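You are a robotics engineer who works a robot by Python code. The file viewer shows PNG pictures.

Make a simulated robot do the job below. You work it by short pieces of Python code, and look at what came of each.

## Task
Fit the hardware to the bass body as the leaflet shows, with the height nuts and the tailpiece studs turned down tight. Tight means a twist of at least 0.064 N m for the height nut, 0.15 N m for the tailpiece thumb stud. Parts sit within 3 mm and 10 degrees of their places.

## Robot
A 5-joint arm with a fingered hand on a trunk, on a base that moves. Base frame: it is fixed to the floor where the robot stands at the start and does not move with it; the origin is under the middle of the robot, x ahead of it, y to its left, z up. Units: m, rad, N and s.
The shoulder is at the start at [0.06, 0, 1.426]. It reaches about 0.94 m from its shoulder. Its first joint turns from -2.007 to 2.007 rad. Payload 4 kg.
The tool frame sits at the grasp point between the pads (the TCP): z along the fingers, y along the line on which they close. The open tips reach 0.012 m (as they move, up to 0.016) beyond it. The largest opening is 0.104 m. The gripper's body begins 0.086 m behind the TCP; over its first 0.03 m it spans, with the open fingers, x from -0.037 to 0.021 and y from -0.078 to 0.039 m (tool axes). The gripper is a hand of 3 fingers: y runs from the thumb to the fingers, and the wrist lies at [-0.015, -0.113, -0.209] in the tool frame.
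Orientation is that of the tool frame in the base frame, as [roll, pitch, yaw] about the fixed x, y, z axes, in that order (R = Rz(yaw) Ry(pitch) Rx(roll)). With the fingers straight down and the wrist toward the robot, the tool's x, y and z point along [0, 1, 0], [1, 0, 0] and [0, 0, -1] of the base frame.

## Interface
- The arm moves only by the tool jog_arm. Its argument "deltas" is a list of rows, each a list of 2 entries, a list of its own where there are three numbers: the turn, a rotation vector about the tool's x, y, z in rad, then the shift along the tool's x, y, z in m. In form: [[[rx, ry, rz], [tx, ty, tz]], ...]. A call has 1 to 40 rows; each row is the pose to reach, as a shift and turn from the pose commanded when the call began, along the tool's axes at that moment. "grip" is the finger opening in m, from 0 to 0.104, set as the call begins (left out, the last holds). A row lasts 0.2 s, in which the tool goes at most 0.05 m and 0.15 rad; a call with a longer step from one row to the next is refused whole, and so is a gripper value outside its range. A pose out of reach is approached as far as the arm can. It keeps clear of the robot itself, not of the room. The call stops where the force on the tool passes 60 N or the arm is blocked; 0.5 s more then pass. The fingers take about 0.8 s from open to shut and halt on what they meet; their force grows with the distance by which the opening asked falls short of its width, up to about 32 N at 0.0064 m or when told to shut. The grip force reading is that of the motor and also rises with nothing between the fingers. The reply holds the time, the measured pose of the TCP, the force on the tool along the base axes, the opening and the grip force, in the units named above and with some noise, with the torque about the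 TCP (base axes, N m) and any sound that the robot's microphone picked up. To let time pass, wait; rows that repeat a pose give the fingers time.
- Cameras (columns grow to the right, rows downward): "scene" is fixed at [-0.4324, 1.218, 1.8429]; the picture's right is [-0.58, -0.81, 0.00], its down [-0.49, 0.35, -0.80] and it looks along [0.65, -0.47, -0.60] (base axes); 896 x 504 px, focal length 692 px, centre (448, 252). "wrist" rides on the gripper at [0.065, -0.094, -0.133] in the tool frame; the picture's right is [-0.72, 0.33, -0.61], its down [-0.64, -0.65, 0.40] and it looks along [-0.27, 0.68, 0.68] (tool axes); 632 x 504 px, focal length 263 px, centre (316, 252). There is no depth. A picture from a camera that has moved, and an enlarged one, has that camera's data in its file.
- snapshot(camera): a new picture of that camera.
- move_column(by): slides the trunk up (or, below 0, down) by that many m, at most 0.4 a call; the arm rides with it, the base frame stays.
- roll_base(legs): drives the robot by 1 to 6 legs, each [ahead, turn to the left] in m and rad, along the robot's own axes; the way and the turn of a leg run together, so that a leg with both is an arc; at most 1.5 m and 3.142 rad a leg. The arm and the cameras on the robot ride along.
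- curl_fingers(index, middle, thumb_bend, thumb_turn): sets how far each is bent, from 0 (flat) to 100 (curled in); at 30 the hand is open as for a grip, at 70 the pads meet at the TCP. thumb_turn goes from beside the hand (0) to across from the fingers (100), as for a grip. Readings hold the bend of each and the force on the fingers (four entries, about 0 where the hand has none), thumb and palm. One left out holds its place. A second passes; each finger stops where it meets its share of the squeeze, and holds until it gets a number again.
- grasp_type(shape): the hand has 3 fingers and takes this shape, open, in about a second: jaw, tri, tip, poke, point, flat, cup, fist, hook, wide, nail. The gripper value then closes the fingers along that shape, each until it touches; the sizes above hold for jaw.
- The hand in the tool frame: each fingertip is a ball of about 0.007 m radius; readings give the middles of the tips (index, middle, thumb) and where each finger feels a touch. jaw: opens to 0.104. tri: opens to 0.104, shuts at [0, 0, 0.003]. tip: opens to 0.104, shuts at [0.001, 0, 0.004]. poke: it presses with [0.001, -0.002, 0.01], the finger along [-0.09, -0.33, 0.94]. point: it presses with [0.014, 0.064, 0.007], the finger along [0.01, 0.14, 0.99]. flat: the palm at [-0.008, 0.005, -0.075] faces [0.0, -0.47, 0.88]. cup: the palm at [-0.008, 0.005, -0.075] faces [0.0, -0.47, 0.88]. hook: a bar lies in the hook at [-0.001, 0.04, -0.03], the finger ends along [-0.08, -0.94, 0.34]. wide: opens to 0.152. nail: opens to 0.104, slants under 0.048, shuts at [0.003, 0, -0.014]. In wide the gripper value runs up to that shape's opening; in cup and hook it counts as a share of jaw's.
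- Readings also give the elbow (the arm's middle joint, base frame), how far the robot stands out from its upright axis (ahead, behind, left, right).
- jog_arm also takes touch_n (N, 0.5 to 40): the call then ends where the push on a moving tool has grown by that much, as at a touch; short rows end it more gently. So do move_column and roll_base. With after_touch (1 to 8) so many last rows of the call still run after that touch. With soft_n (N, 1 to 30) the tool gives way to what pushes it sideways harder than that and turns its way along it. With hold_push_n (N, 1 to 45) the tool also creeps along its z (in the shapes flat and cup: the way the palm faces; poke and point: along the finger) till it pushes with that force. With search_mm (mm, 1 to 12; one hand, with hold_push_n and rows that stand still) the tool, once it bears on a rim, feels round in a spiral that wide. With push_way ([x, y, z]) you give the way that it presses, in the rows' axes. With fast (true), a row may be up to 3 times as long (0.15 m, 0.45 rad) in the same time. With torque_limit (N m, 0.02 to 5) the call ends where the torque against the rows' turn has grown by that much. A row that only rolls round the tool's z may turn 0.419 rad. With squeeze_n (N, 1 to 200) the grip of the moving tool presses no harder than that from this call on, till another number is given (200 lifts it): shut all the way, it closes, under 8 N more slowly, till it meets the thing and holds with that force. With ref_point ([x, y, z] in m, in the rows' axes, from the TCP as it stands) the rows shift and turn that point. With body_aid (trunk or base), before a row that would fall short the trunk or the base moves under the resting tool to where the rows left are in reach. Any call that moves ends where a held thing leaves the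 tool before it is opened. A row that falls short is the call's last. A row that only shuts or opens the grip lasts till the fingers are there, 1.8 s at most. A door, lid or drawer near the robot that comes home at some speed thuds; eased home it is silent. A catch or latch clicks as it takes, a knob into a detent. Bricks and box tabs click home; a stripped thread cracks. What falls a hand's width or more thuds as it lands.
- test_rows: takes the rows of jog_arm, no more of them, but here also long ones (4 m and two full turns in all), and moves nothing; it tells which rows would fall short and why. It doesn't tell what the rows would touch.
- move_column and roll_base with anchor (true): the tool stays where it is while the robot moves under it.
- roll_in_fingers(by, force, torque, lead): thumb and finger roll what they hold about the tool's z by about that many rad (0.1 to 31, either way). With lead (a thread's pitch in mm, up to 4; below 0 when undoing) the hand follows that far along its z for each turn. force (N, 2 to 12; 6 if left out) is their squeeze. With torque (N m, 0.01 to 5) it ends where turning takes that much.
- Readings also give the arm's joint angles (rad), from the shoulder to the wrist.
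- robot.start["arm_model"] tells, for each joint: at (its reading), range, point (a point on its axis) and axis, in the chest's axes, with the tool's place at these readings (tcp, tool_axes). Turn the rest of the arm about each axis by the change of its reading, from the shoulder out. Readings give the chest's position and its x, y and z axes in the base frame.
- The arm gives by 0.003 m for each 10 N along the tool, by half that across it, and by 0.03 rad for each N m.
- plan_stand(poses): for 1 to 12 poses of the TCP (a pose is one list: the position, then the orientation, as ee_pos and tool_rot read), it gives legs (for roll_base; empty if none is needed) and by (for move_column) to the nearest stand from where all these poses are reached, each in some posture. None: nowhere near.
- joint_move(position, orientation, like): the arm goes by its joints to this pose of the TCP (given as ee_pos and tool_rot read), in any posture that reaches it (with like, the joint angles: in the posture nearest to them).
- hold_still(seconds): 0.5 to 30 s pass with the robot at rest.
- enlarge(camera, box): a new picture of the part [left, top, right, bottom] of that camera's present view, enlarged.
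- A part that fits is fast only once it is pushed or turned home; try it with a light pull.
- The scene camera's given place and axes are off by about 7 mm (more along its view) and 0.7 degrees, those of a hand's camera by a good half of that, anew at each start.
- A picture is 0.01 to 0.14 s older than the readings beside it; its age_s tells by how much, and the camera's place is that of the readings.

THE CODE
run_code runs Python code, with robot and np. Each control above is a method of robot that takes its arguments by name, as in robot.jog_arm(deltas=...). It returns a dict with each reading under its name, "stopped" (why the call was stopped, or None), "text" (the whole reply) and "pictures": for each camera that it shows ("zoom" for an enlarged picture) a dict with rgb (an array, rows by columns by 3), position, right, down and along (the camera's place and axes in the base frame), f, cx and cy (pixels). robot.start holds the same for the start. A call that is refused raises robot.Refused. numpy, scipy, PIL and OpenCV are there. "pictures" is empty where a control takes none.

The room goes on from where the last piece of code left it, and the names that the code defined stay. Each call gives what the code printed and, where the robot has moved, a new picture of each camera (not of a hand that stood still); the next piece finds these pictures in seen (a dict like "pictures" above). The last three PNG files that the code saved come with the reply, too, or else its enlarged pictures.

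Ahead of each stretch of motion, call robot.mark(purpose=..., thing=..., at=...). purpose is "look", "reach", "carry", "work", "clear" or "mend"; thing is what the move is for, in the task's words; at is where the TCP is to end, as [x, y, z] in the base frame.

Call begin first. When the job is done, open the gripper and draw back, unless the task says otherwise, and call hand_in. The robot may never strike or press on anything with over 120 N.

Request:
begin()

```text
The code runs in /workdir/runs/start0.
t: 0.0
ee_pos: [0.1418, 0.2628, 0.882]
tool_rot: [-3.141, -0.005, 2.776]
contact_force: [0.6, 0.3, 0.4]
torque: [-0.02, 0.01, 0.03]
finger_gap: 0.1036
grip_force: 0.1
shape: jaw
bend: [30.0, 30.0, 30.0, 97.0]
finger forces: [0.0, 0.1, 0.0, 0.0, 0.0, 0.1]
fingertips: [[0.0059, 0.058, 0.0025], [-0.0114, 0.0585, 0.0042], [0.0003, -0.0597, 0.002]]
joint angles: [-1.211, 1.539, 0.0, 2.234, 0.0, -1.278, 0.009]
elbow: [0.1778, 0.318, 1.4002]
trunk travel left (down, up): [-0.939, 0.051]
robot x, y, heading: [-0.0002, 0.0001, 0.002]
stands out: [0.286, 0.286, 0.401, 0.326]
chest position: [0.0002, -0.0002, 1.4258]
chest axes: [[1.0, 0.0, 0.0], [0.0, 1.0, -0.0002], [0.0, 0.0002, 1.0]]
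at 0 s; pictures: scene, wrist
```

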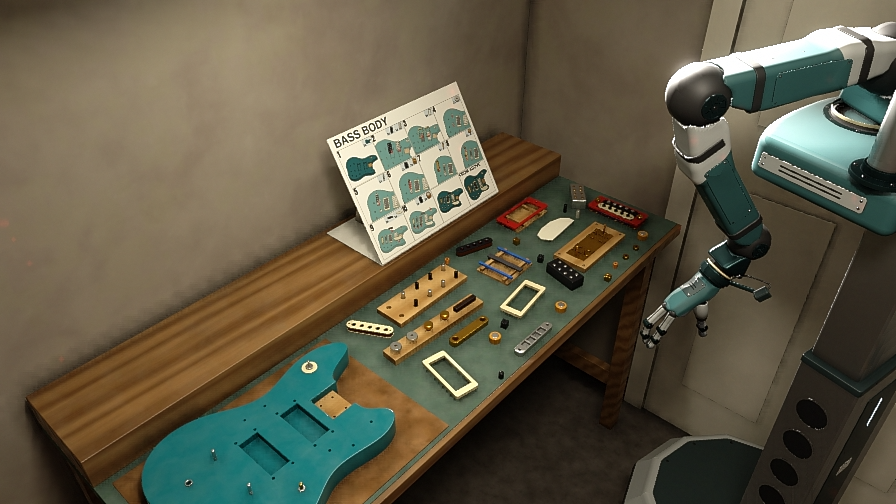

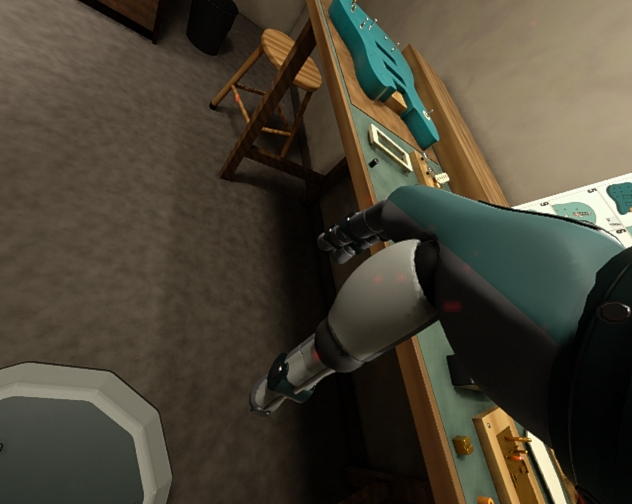

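```python
from PIL import Image
import json
print({k:(v if k not in('pictures',) else None) for k,v in robot.start.items() if k not in ('text',)})
def zoom(cam,box,name,scale=None):
    r=robot.enlarge(camera=cam,box=box)
    p=r['pictures']['zoom']
    im=Image.fromarray(p['rgb'])
    im.save(name)
    return p
z=zoom('scene',[320,75,505,270],'leaf.png')
print(z['rgb'].shape,{k:v for k,v in z.items() if k!='rgb'})
```

```text
{'stopped': None, 't': 0.0, 'ee_pos': [0.1418, 0.2628, 0.882], 'tool_rot': [-3.141, -0.005, 2.776], 'contact_force': [0.6, 0.3, 0.4], 'torque': [-0.02, 0.01, 0.03], 'finger_gap': 0.1036, 'grip_force': 0.1, 'shape': 'jaw', 'bend': [30.0, 30.0, 30.0, 97.0], 'finger forces': [0.0, 0.1, 0.0, 0.0, 0.0, 0.1], 'fingertips': [[0.0059, 0.058, 0.0025], [-0.0114, 0.0585, 0.0042], [0.0003, -0.0597, 0.002]], 'joint angles': [-1.211, 1.539, 0.0, 2.234, 0.0, -1.278, 0.009], 'elbow': [0.1778, 0.318, 1.4002], 'trunk travel left (down, up)': [-0.939, 0.051], 'robot x, y, heading': [-0.0002, 0.0001, 0.002], 'stands out': [0.286, 0.286, 0.401, 0.326], 'chest position': [0.0002, -0.0002, 1.4258], 'chest axes': [[1.0, 0.0, 0.0], [0.0, 1.0, -0.0002], [0.0, 0.0002, 1.0]], 'pictures': None, 'arm_model': {'at': [-1.21126, 1.53955, 0.0, 2.23402, 0.0, -1.27776, 0.00942], 'range': [[-1.95477, 1.95477], [-0.31416, 2.70526], [0.0, 0.0], [0.03491, 2.56563], [0.0, 0.0], [-2.00713, 2.00713], [-3.00197, 3.00197]], 'point': [[0.06, -0.0003, -0.0999], [0.06, -0.0003, 0.0001], [0.0958, 0.095, 0.0033], [0.1797, 0.3183, -0.0266], [0.1668, 0.2838, -0.1403], [0.1166, 0.1505, -0.3349], [0.1315, 0.1899, -0.3908]], 'axis': [[0.0, 0.0002, -1.0], [-0.9361, 0.3518, 0.0001], [0.0, 0.0, 0.0], [-0.9361, 0.3518, 0.0001], [0.0, 0.0, 0.0], [-0.9361, 0.3518, 0.0001], [0.2117, 0.5634, -0.7986]], 'slides':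 [False, False, False, False, False, False, False], 'tcp': [0.1422, 0.2623, -0.544], 'tool_axes': [[-0.9334, 0.3588, 0.0057], [0.3588, 0.9334, 0.0001], [-0.0053, 0.0021, -1.0]]}}
(504, 896, 3) {'position': array([-0.4324,  1.218 ,  1.8429]), 'right': array([-0.5815, -0.8135,  0.    ]), 'down': array([-0.4878,  0.3487, -0.8003]), 'along': array([ 0.651 , -0.4654, -0.5996]), 'f': 1789.5, 'cx': 539.8, 'cy': 457.5, 'age_s': 0.105}
at 0 s; pictures: leaf.png
```

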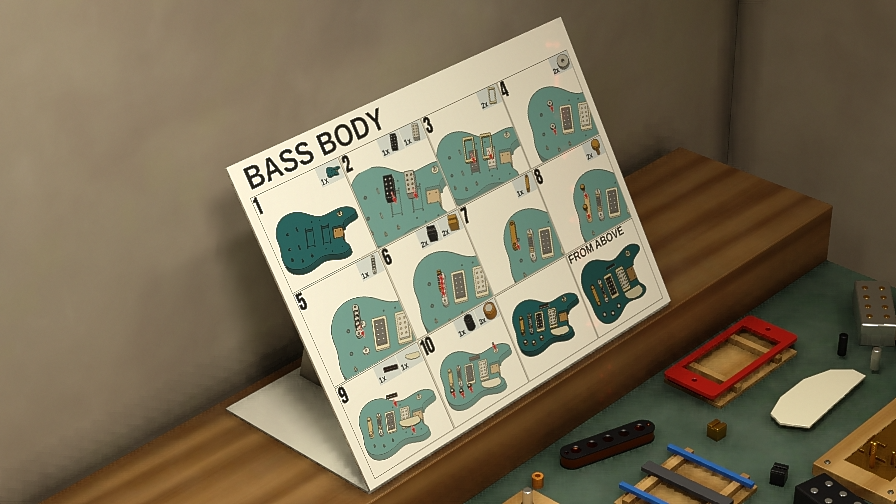

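```python
import cv2
def ray(p,u,v):
    d=np.array(p['along'])+np.array(p['right'])*(u-p['cx'])/p['f']+np.array(p['down'])*(v-p['cy'])/p['f']
    return d/np.linalg.norm(d)
def proj(p,X):
    X=np.asarray(X,float)-np.array(p['position'])
    z=X@np.array(p['along'])
    return np.stack([p['cx']+p['f']*(X@np.array(p['right']))/z,p['cy']+p['f']*(X@np.array(p['down']))/z],-1)
def hit(p,u,v,z):
    d=ray(p,u,v);o=np.array(p['position'])
    return o+d*(z-o[2])/d[2]
S0=robot.start['pictures']['scene']
print({k:v for k,v in S0.items() if k!='rgb'})
# mosaic of the scene at 6x
def mosaic(box,n=1):
    x0,y0,x1,y1=box
    W=int((x1-x0)*6);H=int((y1-y0)*6)
    acc=np.zeros((H,W,3));w=np.zeros((H,W))
    xs=np.arange(x0,x1,135);ys=np.arange(y0,y1,74)
    for yy in ys:
        for xx in xs:
            xx2=min(xx,896-149.33);yy2=min(yy,504-84)
            for i in range(n):
                p=robot.enlarge(camera='scene',box=[float(xx2),float(yy2),float(xx2+149.33),float(yy2+84)])['pictures']['zoom']
                s=p['f']/S0['f']
                # mosaic px (U,V) -> scene u = x0+U/6 ; zoom px = cx+(u-448)*s
                M=np.array([[s/6,0,p['cx']+(x0-S0['cx'])*s],[0,s/6,p['cy']+(y0-S0['cy'])*s]])
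                im=cv2.warpAffine(p['rgb'].astype(np.float32),M,(W,H),flags=cv2.INTER_LINEAR|cv2.WARP_INVERSE_MAP)
                m=cv2.warpAffine(np.ones(p['rgb'].shape[:2],np.float32),M,(W,H),flags=cv2.INTER_LINEAR|cv2.WARP_INVERSE_MAP)
                m=(m>0.999)*1.0
                acc+=im*m[...,None];w+=m
    out=(acc/np.maximum(w,1e-6)[...,None]).clip(0,255).astype(np.uint8)
    cam=dict(S0);cam['rgb']=out;cam['f']=S0['f']*6;cam['cx']=(S0['cx']-x0)*6;cam['cy']=(S0['cy']-y0)*6
    return cam
L=mosaic([320,75,505,270],n=3)
Image.fromarray(L['rgb']).save('leafm.png')
print(L['rgb'].shape)
```

```text
{'position': array([-0.4324,  1.218 ,  1.8429]), 'right': array([-0.5815, -0.8135,  0.    ]), 'down': array([-0.4878,  0.3487, -0.8003]), 'along': array([ 0.651 , -0.4654, -0.5996]), 'f': 692.4, 'cx': 448.0, 'cy': 252.0, 'age_s': 0.105}
(1170, 1110, 3)
at 0 s; pictures: leafm.png
```

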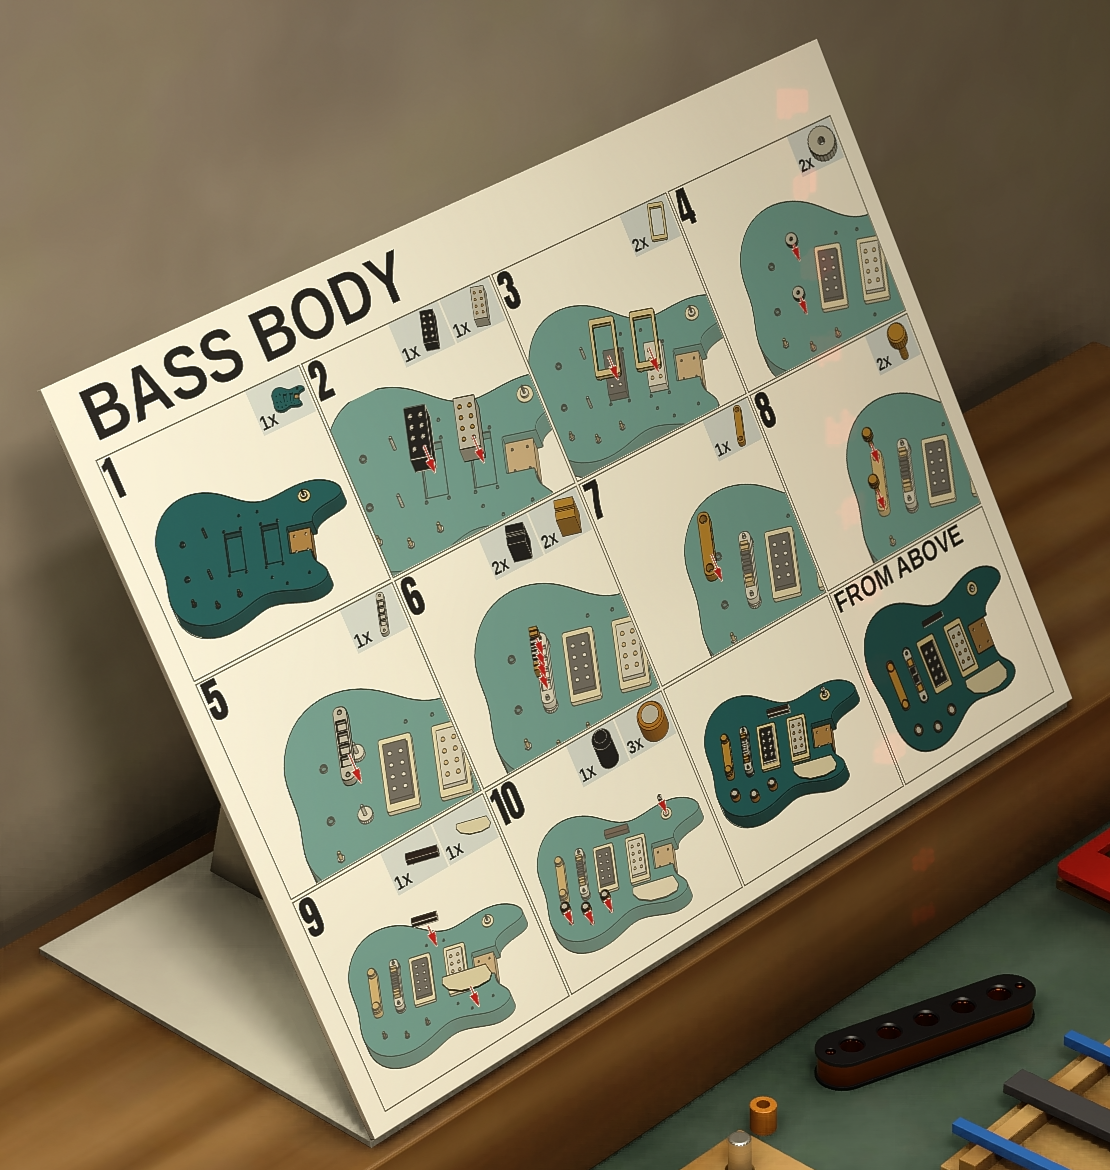

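```python
src=np.float32([[42,389],[817,40],[1071,700],[372,1140]])
W,H=2400,1850
Hm=cv2.getPerspectiveTransform(src,np.float32([[0,0],[W,0],[W,H],[0,H]]))
R=cv2.warpPerspective(L['rgb'],Hm,(W,H),flags=cv2.INTER_CUBIC)
Image.fromarray(R[200:1320,:1250]).save('l1.png')
Image.fromarray(R[200:1320,1150:]).save('l2.png')
Image.fromarray(R[1250:,:]).save('l3.png')
```

```text
at 0 s; pictures: l1.png, l2.png
```

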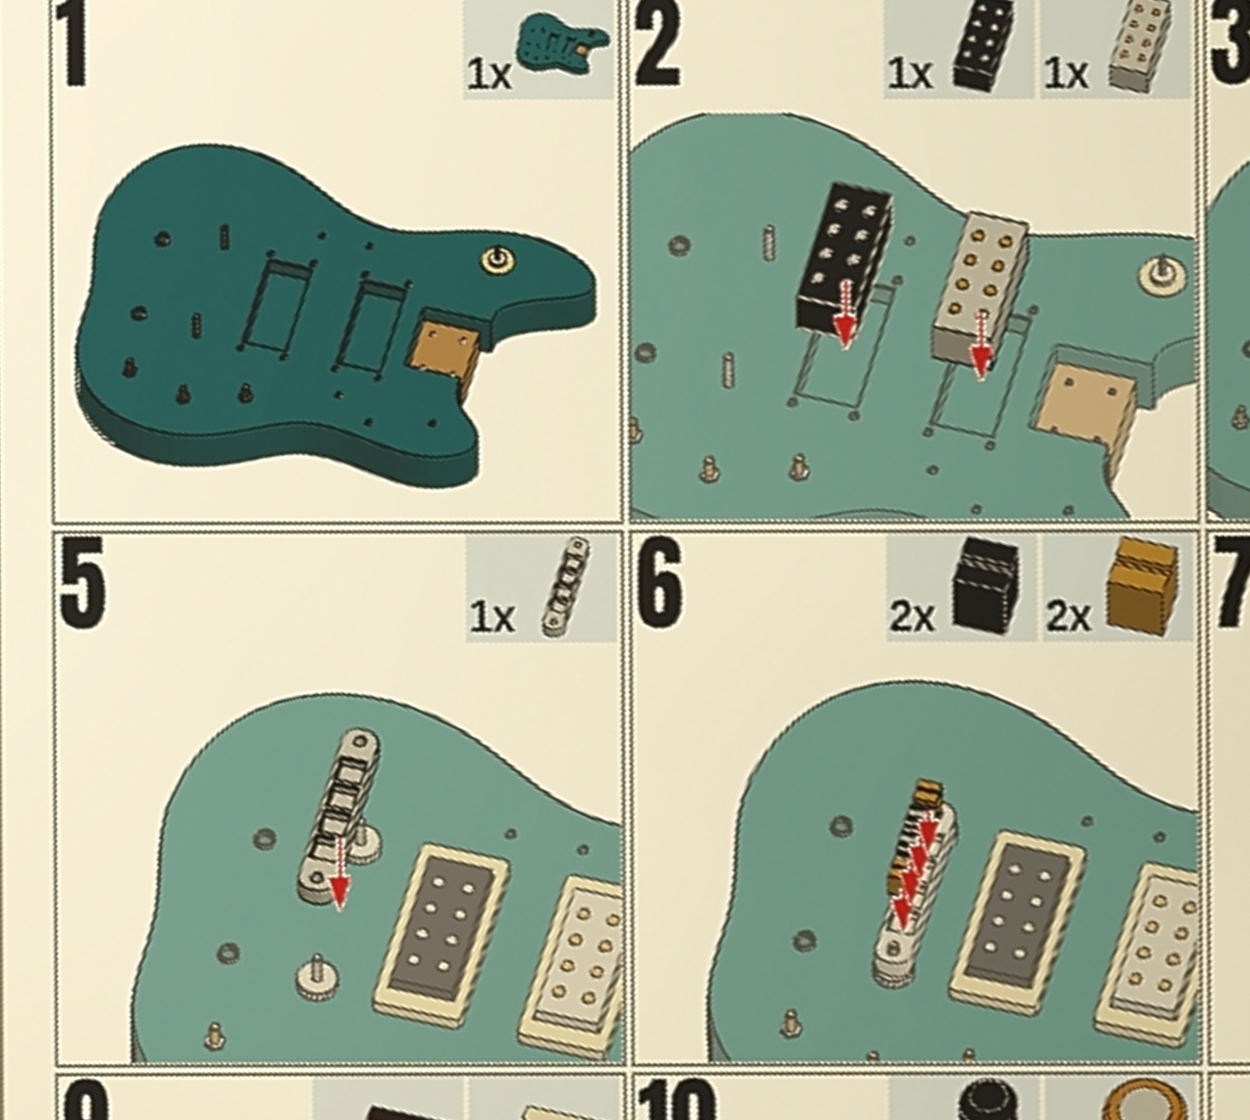

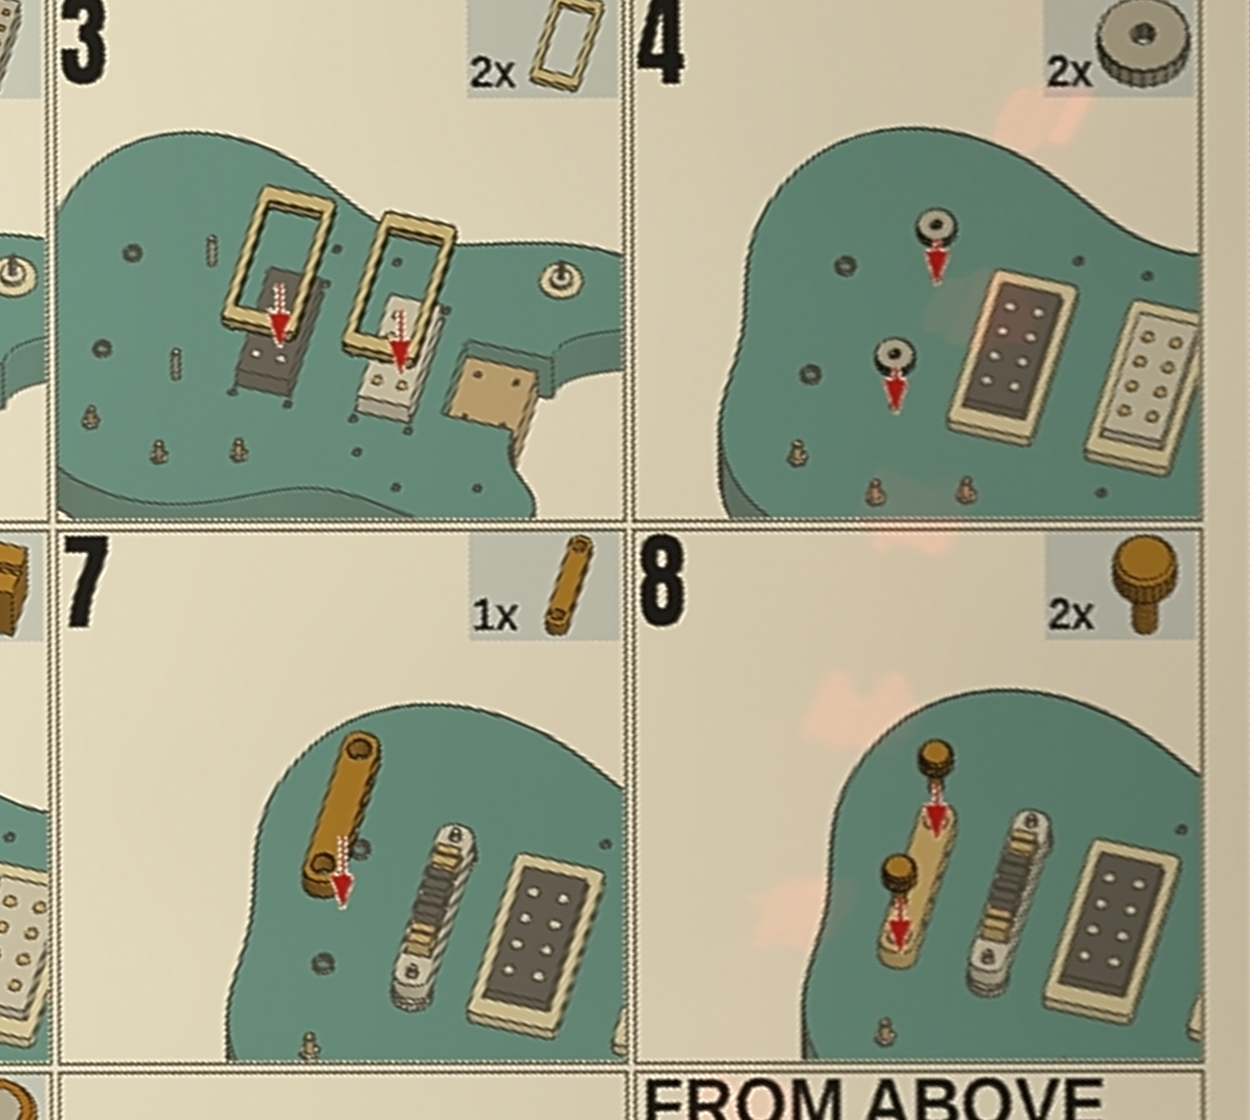

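```python
A=mosaic([440,170,670,320],n=2)
B=mosaic([335,245,590,410],n=2)
C=mosaic([130,330,410,504],n=2)
Image.fromarray(A['rgb']).save('A.png');Image.fromarray(B['rgb']).save('B.png');Image.fromarray(C['rgb']).save('C.png')
```

```text
at 0 s; pictures: A.png, B.png, C.png
```

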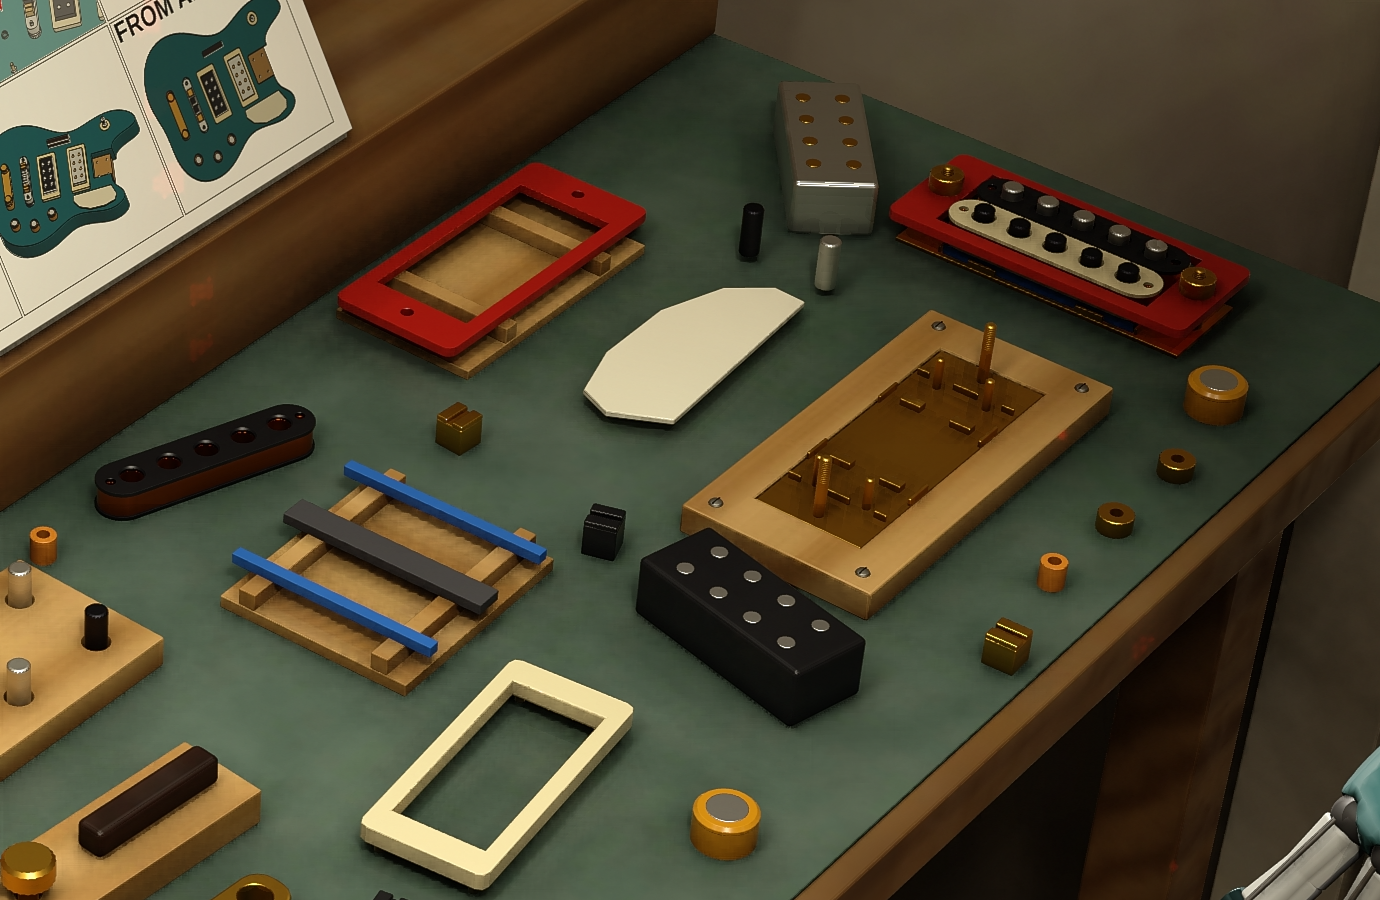

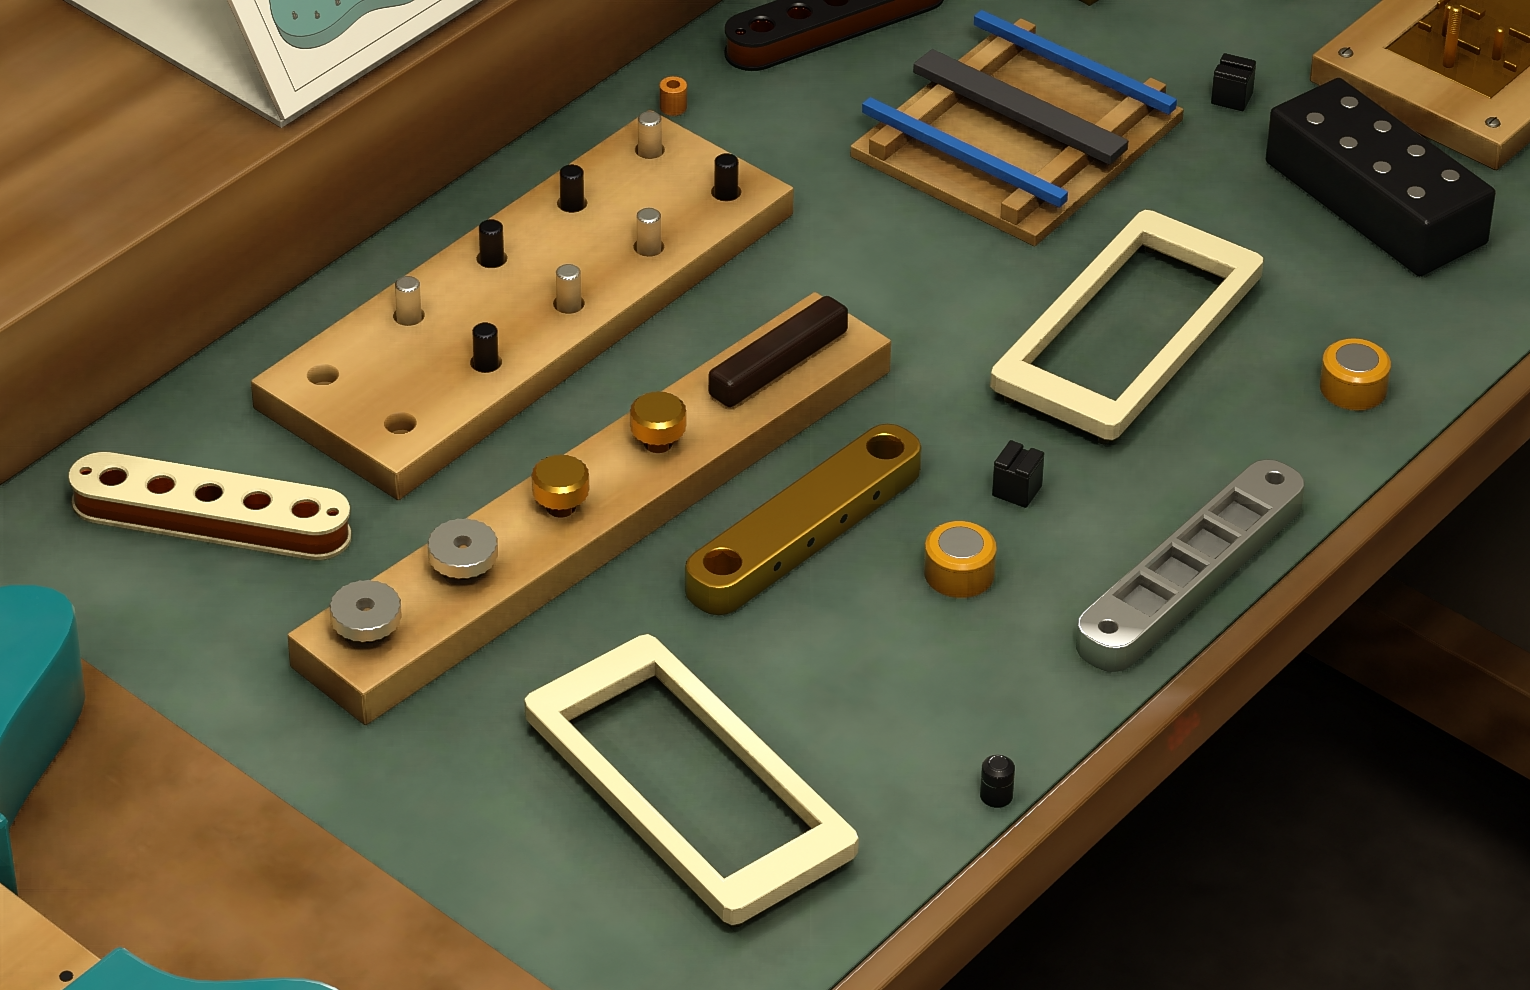

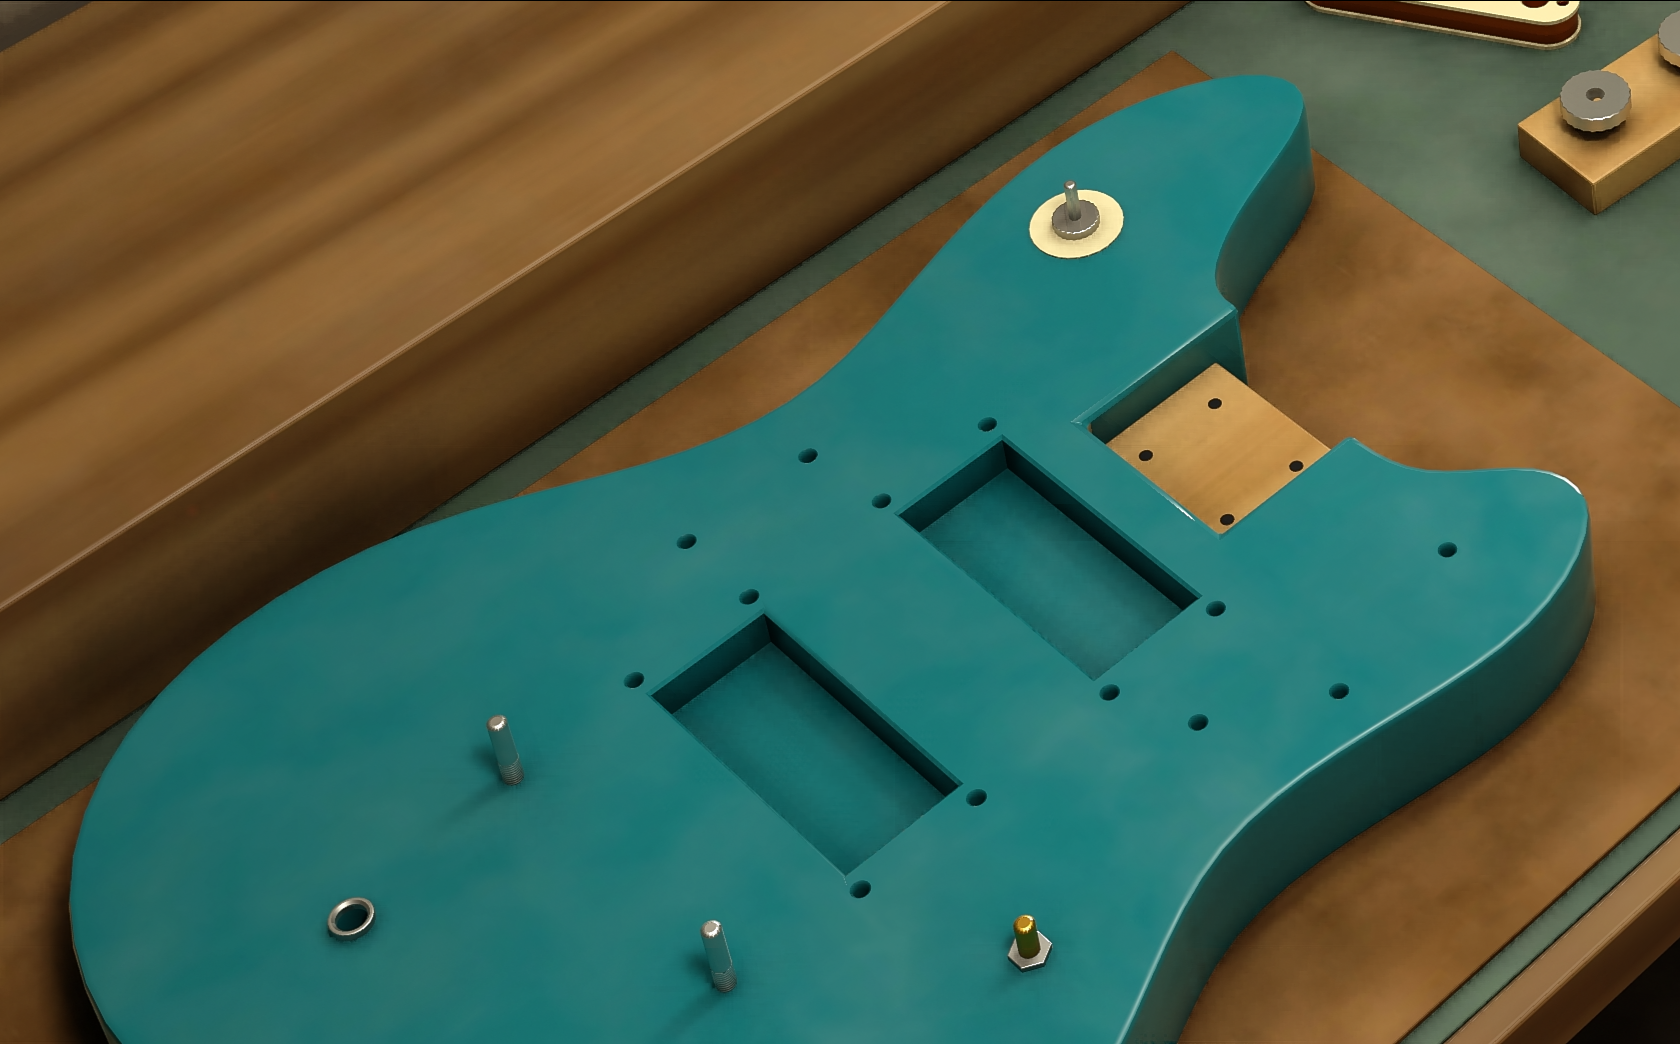

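```python
Image.fromarray(R[1250:,:1250]).resize((1750,840),Image.BICUBIC).save('l3.png')
Image.fromarray(R[1250:,1150:]).resize((1750,840),Image.BICUBIC).save('l4.png')
```

```text
at 0 s; pictures: l3.png, l4.png
```

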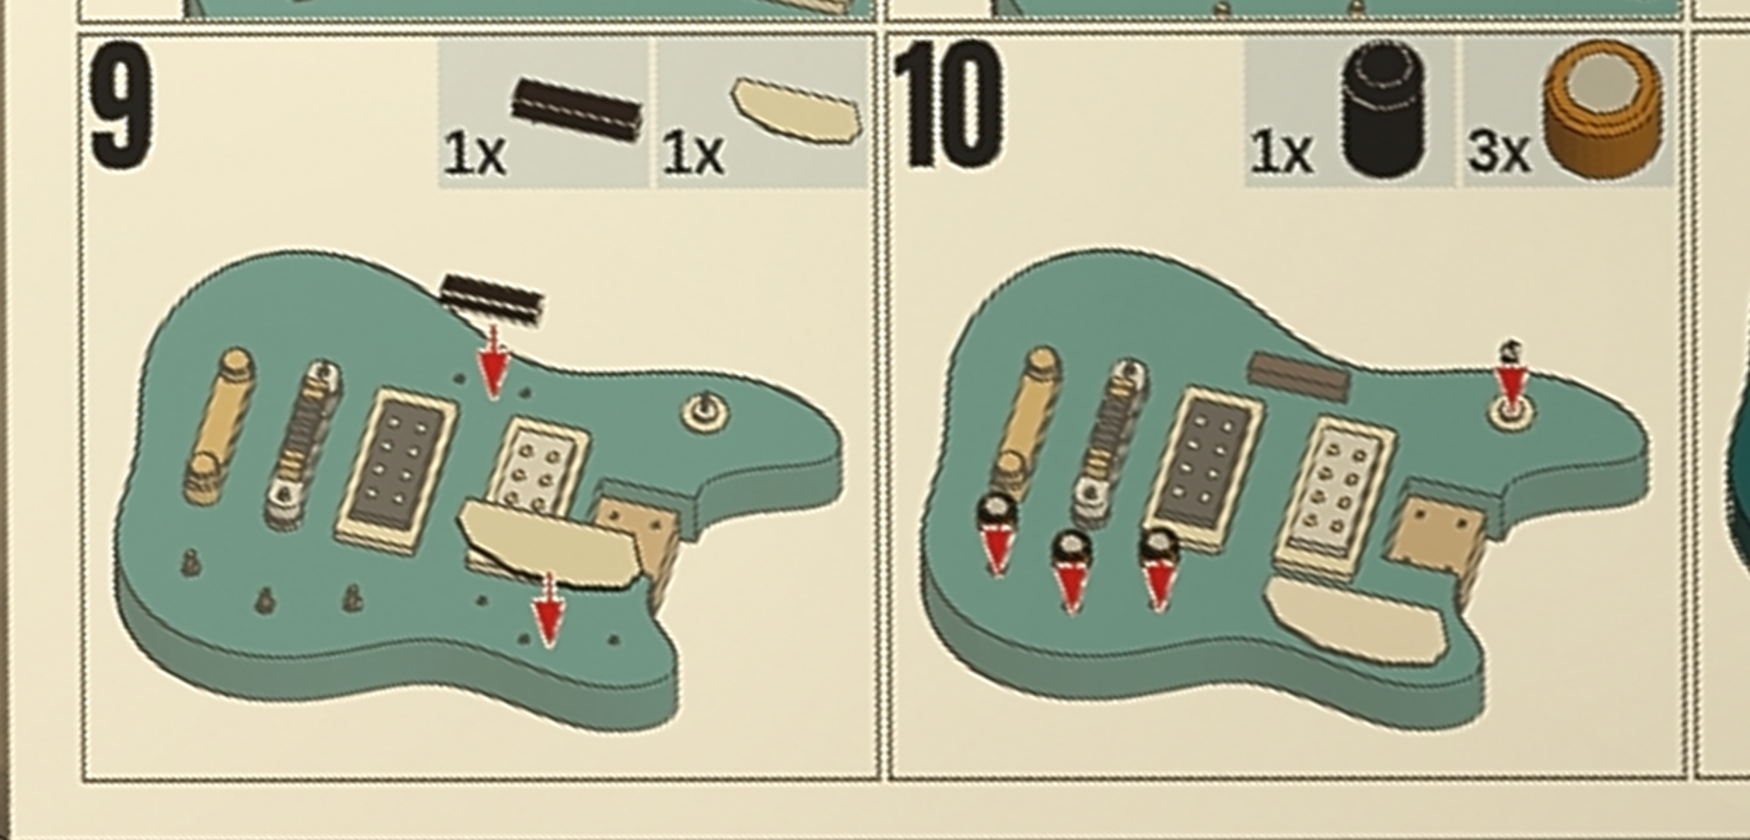

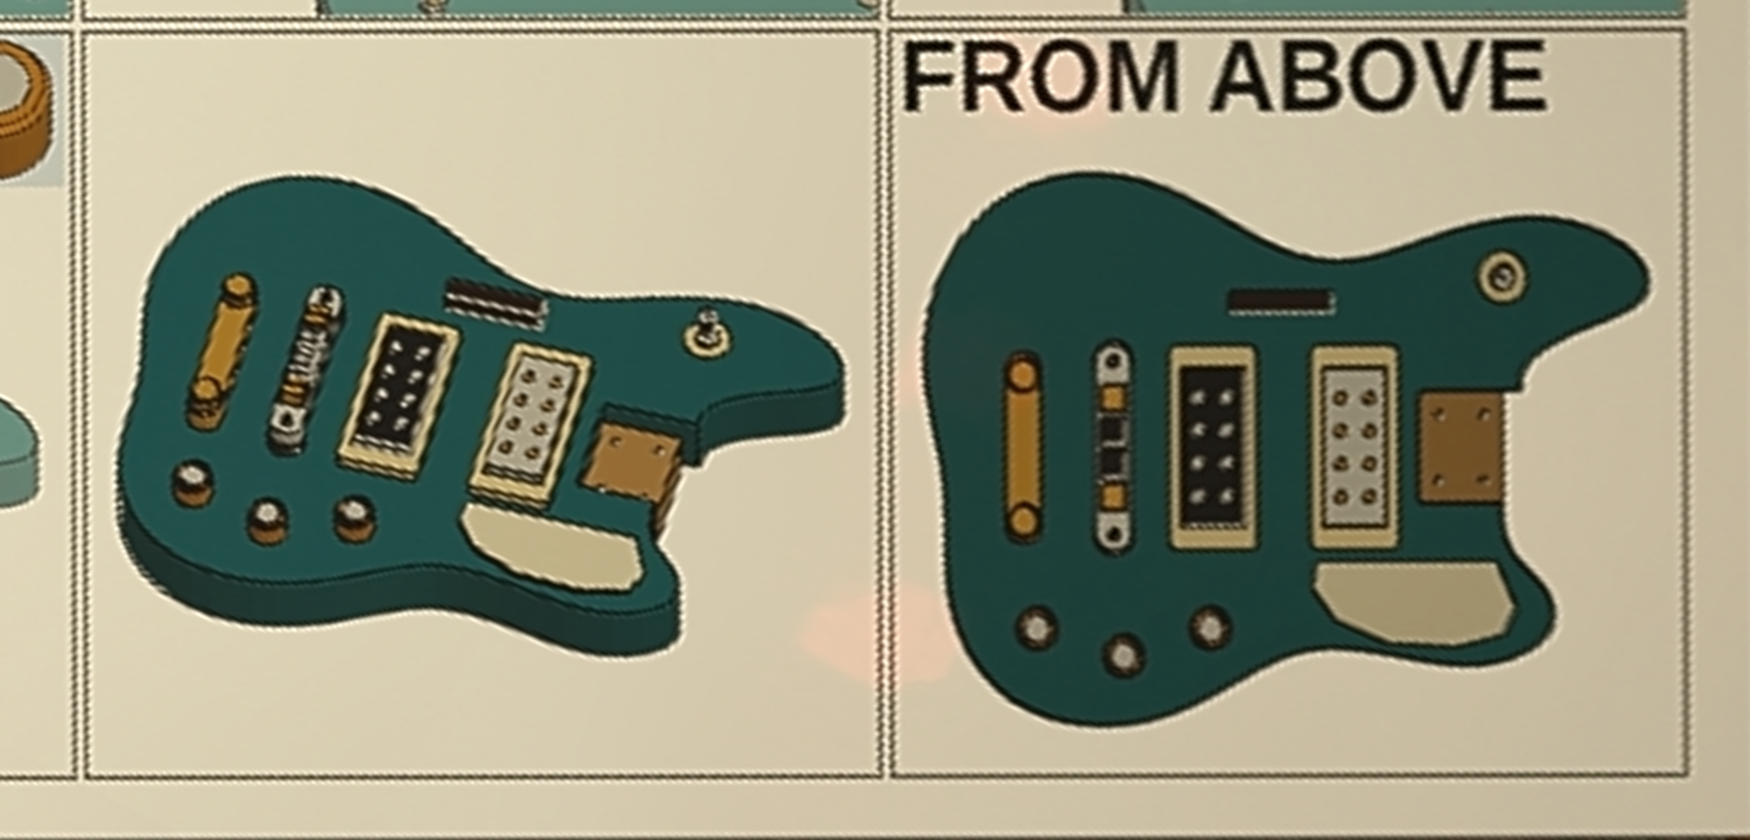

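```python
W0=robot.start['pictures']['wrist']
print({k:v for k,v in W0.items() if k!='rgb'})
wa=zoom('wrist',[320,0,480,200],'wa.png')
wb=zoom('wrist',[420,330,600,504],'wb.png')
for p in (wa,wb): print({k:v for k,v in p.items() if k!='rgb'},p['rgb'].shape)
import time
```

```text
{'position': array([0.0488, 0.1967, 1.014 ]), 'right': array([0.7919, 0.0458, 0.6089]), 'down': array([ 0.3619, -0.8384, -0.4076]), 'along': array([ 0.4918,  0.5431, -0.6806]), 'f': 262.9, 'cx': 316.0, 'cy': 252.0, 'age_s': 0.104}
{'position': array([0.0488, 0.1967, 1.014 ]), 'right': array([0.7919, 0.0458, 0.6089]), 'down': array([ 0.3619, -0.8384, -0.4076]), 'along': array([ 0.4918,  0.5431, -0.6806]), 'f': 662.4, 'cx': 104.3, 'cy': 635.0, 'age_s': 0.104} (504, 632, 3)
{'position': array([0.0488, 0.1967, 1.014 ]), 'right': array([0.7919, 0.0458, 0.6089]), 'down': array([ 0.3619, -0.8384, -0.4076]), 'along': array([ 0.4918,  0.5431, -0.6806]), 'f': 761.4, 'cx': -245.9, 'cy': -225.9, 'age_s': 0.104} (504, 632, 3)
at 0 s; pictures: wa.png, wb.png
```

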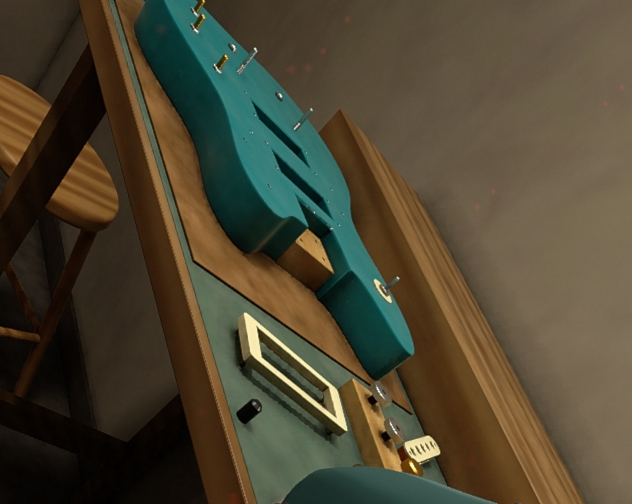

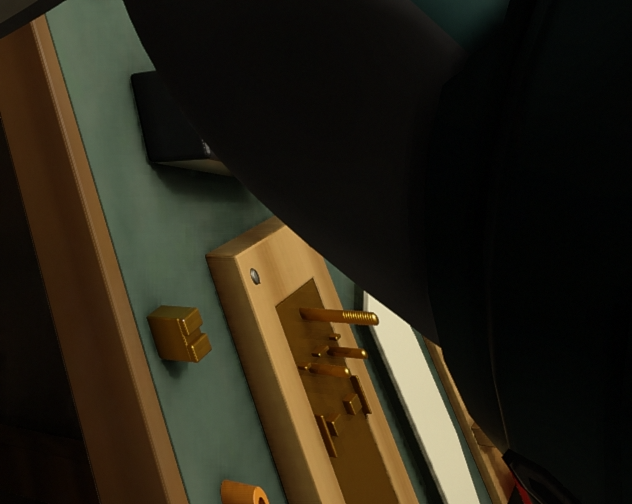

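```python
def tri(obs):
    Am=np.zeros((3,3));b=np.zeros(3)
    for p,u,v in obs:
        d=ray(p,u,v);o=np.array(p['position']);P=np.eye(3)-np.outer(d,d);Am+=P;b+=P@o
    X=np.linalg.solve(Am,b)
    res=[np.linalg.norm(np.cross(X-np.array(p['position']),ray(p,u,v))) for p,u,v in obs]
    return X,res
np.set_printoptions(precision=4,suppress=True,linewidth=150)
print('saddle top',tri([(A,1009,633),(wb,196,334)]))
print('jig screw',tri([(A,863,572),(wb,255,276)]))
print('jig post top',tri([(A,825,458),(wb,376,319)]))
print('tip top',tri([(B,998,765),(wa,257,405)]))
print('switch top',tri([(C,1070,185),(wa,398,278)]))
print('post top',tri([(C,497,720),(wa,311,110)]))
print('post2 top',tri([(C,711,927),(wa,256,49)]))
print('shaft top',tri([(C,1024,920),(wa,226,56)]))
print('mat corner',tri([(S0,447,424),(wa,192,260)]))
print('nut',tri([(B,365,604),(wa,383,392)]))
```

```text
saddle top (array([0.3711, 0.1868, 0.8426]), [np.float64(0.005478077776269668), np.float64(0.005478077776269913)])
jig screw (array([0.4313, 0.2053, 0.8417]), [np.float64(0.004770952427534029), np.float64(0.004770952427534168)])
jig post top (array([0.4695, 0.1928, 0.8677]), [np.float64(0.0036913341225861076), np.float64(0.003691334122586214)])
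tip top (array([0.2887, 0.5747, 0.832 ]), [np.float64(0.006527502852368356), np.float64(0.006527502852368361)])
switch top (array([0.4884, 0.8897, 0.8816]), [np.float64(0.0031841483649069206), np.float64(0.0031841483649068278)])
post top (array([0.3873, 1.1145, 0.8873]), [np.float64(0.001400818234877287), np.float64(0.0014008182348770996)])
post2 top (array([0.2908, 1.0922, 0.8877]), [np.float64(0.002434218312917689), np.float64(0.0024342183129175713)])
shaft top (array([0.2528, 1.0214, 0.8761]), [np.float64(0.0025113622952281237), np.float64(0.002511362295227972)])
mat corner (array([0.2515, 0.7327, 0.8191]), [np.float64(0.0028688193439460803), np.float64(0.002868819343945975)])
nut (array([0.4566, 0.7137, 0.8481]), [np.float64(0.004126853994897085), np.float64(0.004126853994896733)])
at 0 s; pictures: none, as the robot has not moved
```

```python
FULL=mosaic([100,160,700,504],n=1)
def ortho(p,z,xr,yr,res,grid=None,name=None):
    # image: up = +x, left = +y
    xs=np.arange(xr[1],xr[0],-res);ys=np.arange(yr[1],yr[0],-res)
    Y,X=np.meshgrid(ys,xs)
    P=np.stack([X,Y,np.full_like(X,z)],-1)
    uv=proj(p,P.reshape(-1,3)).reshape(X.shape+(2,)).astype(np.float32)
    im=cv2.remap(p['rgb'],uv[...,0]-0.5,uv[...,1]-0.5,cv2.INTER_CUBIC).copy()
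    if grid:
        for x in np.arange(np.ceil(xr[0]/grid)*grid,xr[1],grid):
            r=int(round((xr[1]-x)/res));cv2.line(im,(0,r),(12,r),(255,255,0),1);cv2.putText(im,'%.3f'%x,(14,r+4),0,0.4,(255,255,0),1)
            for y in np.arange(np.ceil(yr[0]/grid)*grid,yr[1],grid):
                c=int(round((yr[1]-y)/res));cv2.drawMarker(im,(c,r),(255,255,0),cv2.MARKER_CROSS,5,1)
        for y in np.arange(np.ceil(yr[0]/grid)*grid,yr[1],grid):
            c=int(round((yr[1]-y)/res));cv2.putText(im,'%.3f'%y,(c-18,12),0,0.4,(255,255,0),1)
    if name: Image.fromarray(im).save(name)
    return im
ortho(FULL,0.825,(0.1,0.85),(-0.15,1.35),0.0008,0.1,'o1.png');
```

```text
at 0 s; pictures: o1.png
```

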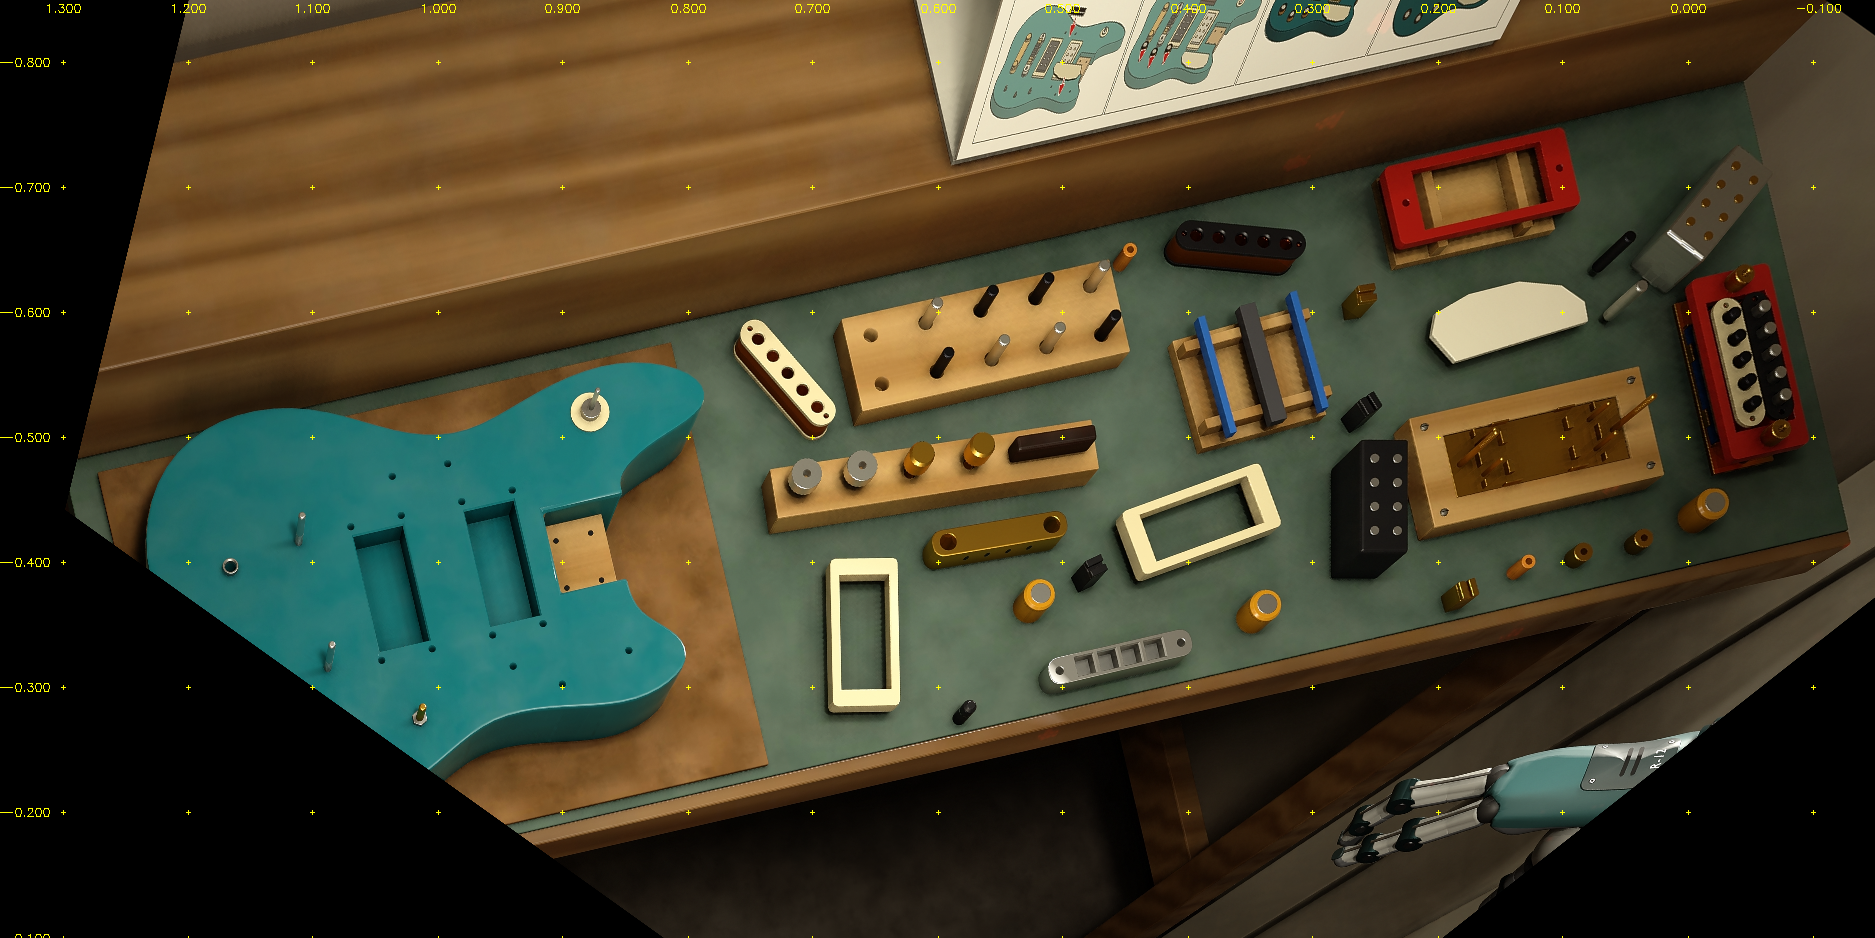

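```python
def wmosaic(box,s=3,cam='wrist',n=1):
    base=robot.snapshot(camera=cam)['pictures'][cam]
    Hh,Ww=base['rgb'].shape[:2]
    x0,y0,x1,y1=box
    W=int((x1-x0)*s);H=int((y1-y0)*s)
    acc=np.zeros((H,W,3));w=np.zeros((H,W))
    bw,bh=Ww/s,Hh/s
    nx=max(1,int(np.ceil((x1-x0-bw*0.1)/(bw*0.9)-1e-6)));ny=max(1,int(np.ceil((y1-y0-bh*0.1)/(bh*0.9)-1e-6)))
    xs=np.linspace(x0,x1-bw,nx) if nx>1 else [(x0+x1-bw)/2]
    ys=np.linspace(y0,y1-bh,ny) if ny>1 else [(y0+y1-bh)/2]
    P=[]
    for yy in ys:
        for xx in xs:
            xx2=np.clip(xx,0,Ww-bw);yy2=np.clip(yy,0,Hh-bh)
            for i in range(n):
                p=robot.enlarge(camera=cam,box=[float(xx2),float(yy2),float(xx2+bw),float(yy2+bh)])['pictures']['zoom']
                P.append(p)
                k=p['f']/base['f']
                M=np.array([[k/s,0,p['cx']+(x0-base['cx'])*k+0.5*k/s-0.5],[0,k/s,p['cy']+(y0-base['cy'])*k+0.5*k/s-0.5]])
                im=cv2.warpAffine(p['rgb'].astype(np.float32),M,(W,H),flags=cv2.INTER_LINEAR|cv2.WARP_INVERSE_MAP)
                m=cv2.warpAffine(np.ones(p['rgb'].shape[:2],np.float32),M,(W,H),flags=cv2.INTER_LINEAR|cv2.WARP_INVERSE_MAP)
                m=(m>0.999)*1.0
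                acc+=im*m[...,None];w+=m
    out=(acc/np.maximum(w,1e-6)[...,None]).clip(0,255).astype(np.uint8)
    c=dict(base);c['rgb']=out;c['f']=base['f']*s;c['cx']=(base['cx']-x0)*s;c['cy']=(base['cy']-y0)*s
    for key in('position','right','down','along'): c[key]=np.mean([p[key] for p in P+[base]],0)
    return c
def gam(im,g=0.55): return (255*(im/255.)**g).astype(np.uint8)
WF=wmosaic([0,0,632,504],s=2.5)
Image.fromarray(gam(WF['rgb'])).save('wf.png')
SF=wmosaic([500,0,896,504],s=2.5,cam='scene')
Image.fromarray(gam(SF['rgb'])).save('sf.png')
```

```text
at 0 s; pictures: wf.png, sf.png
```

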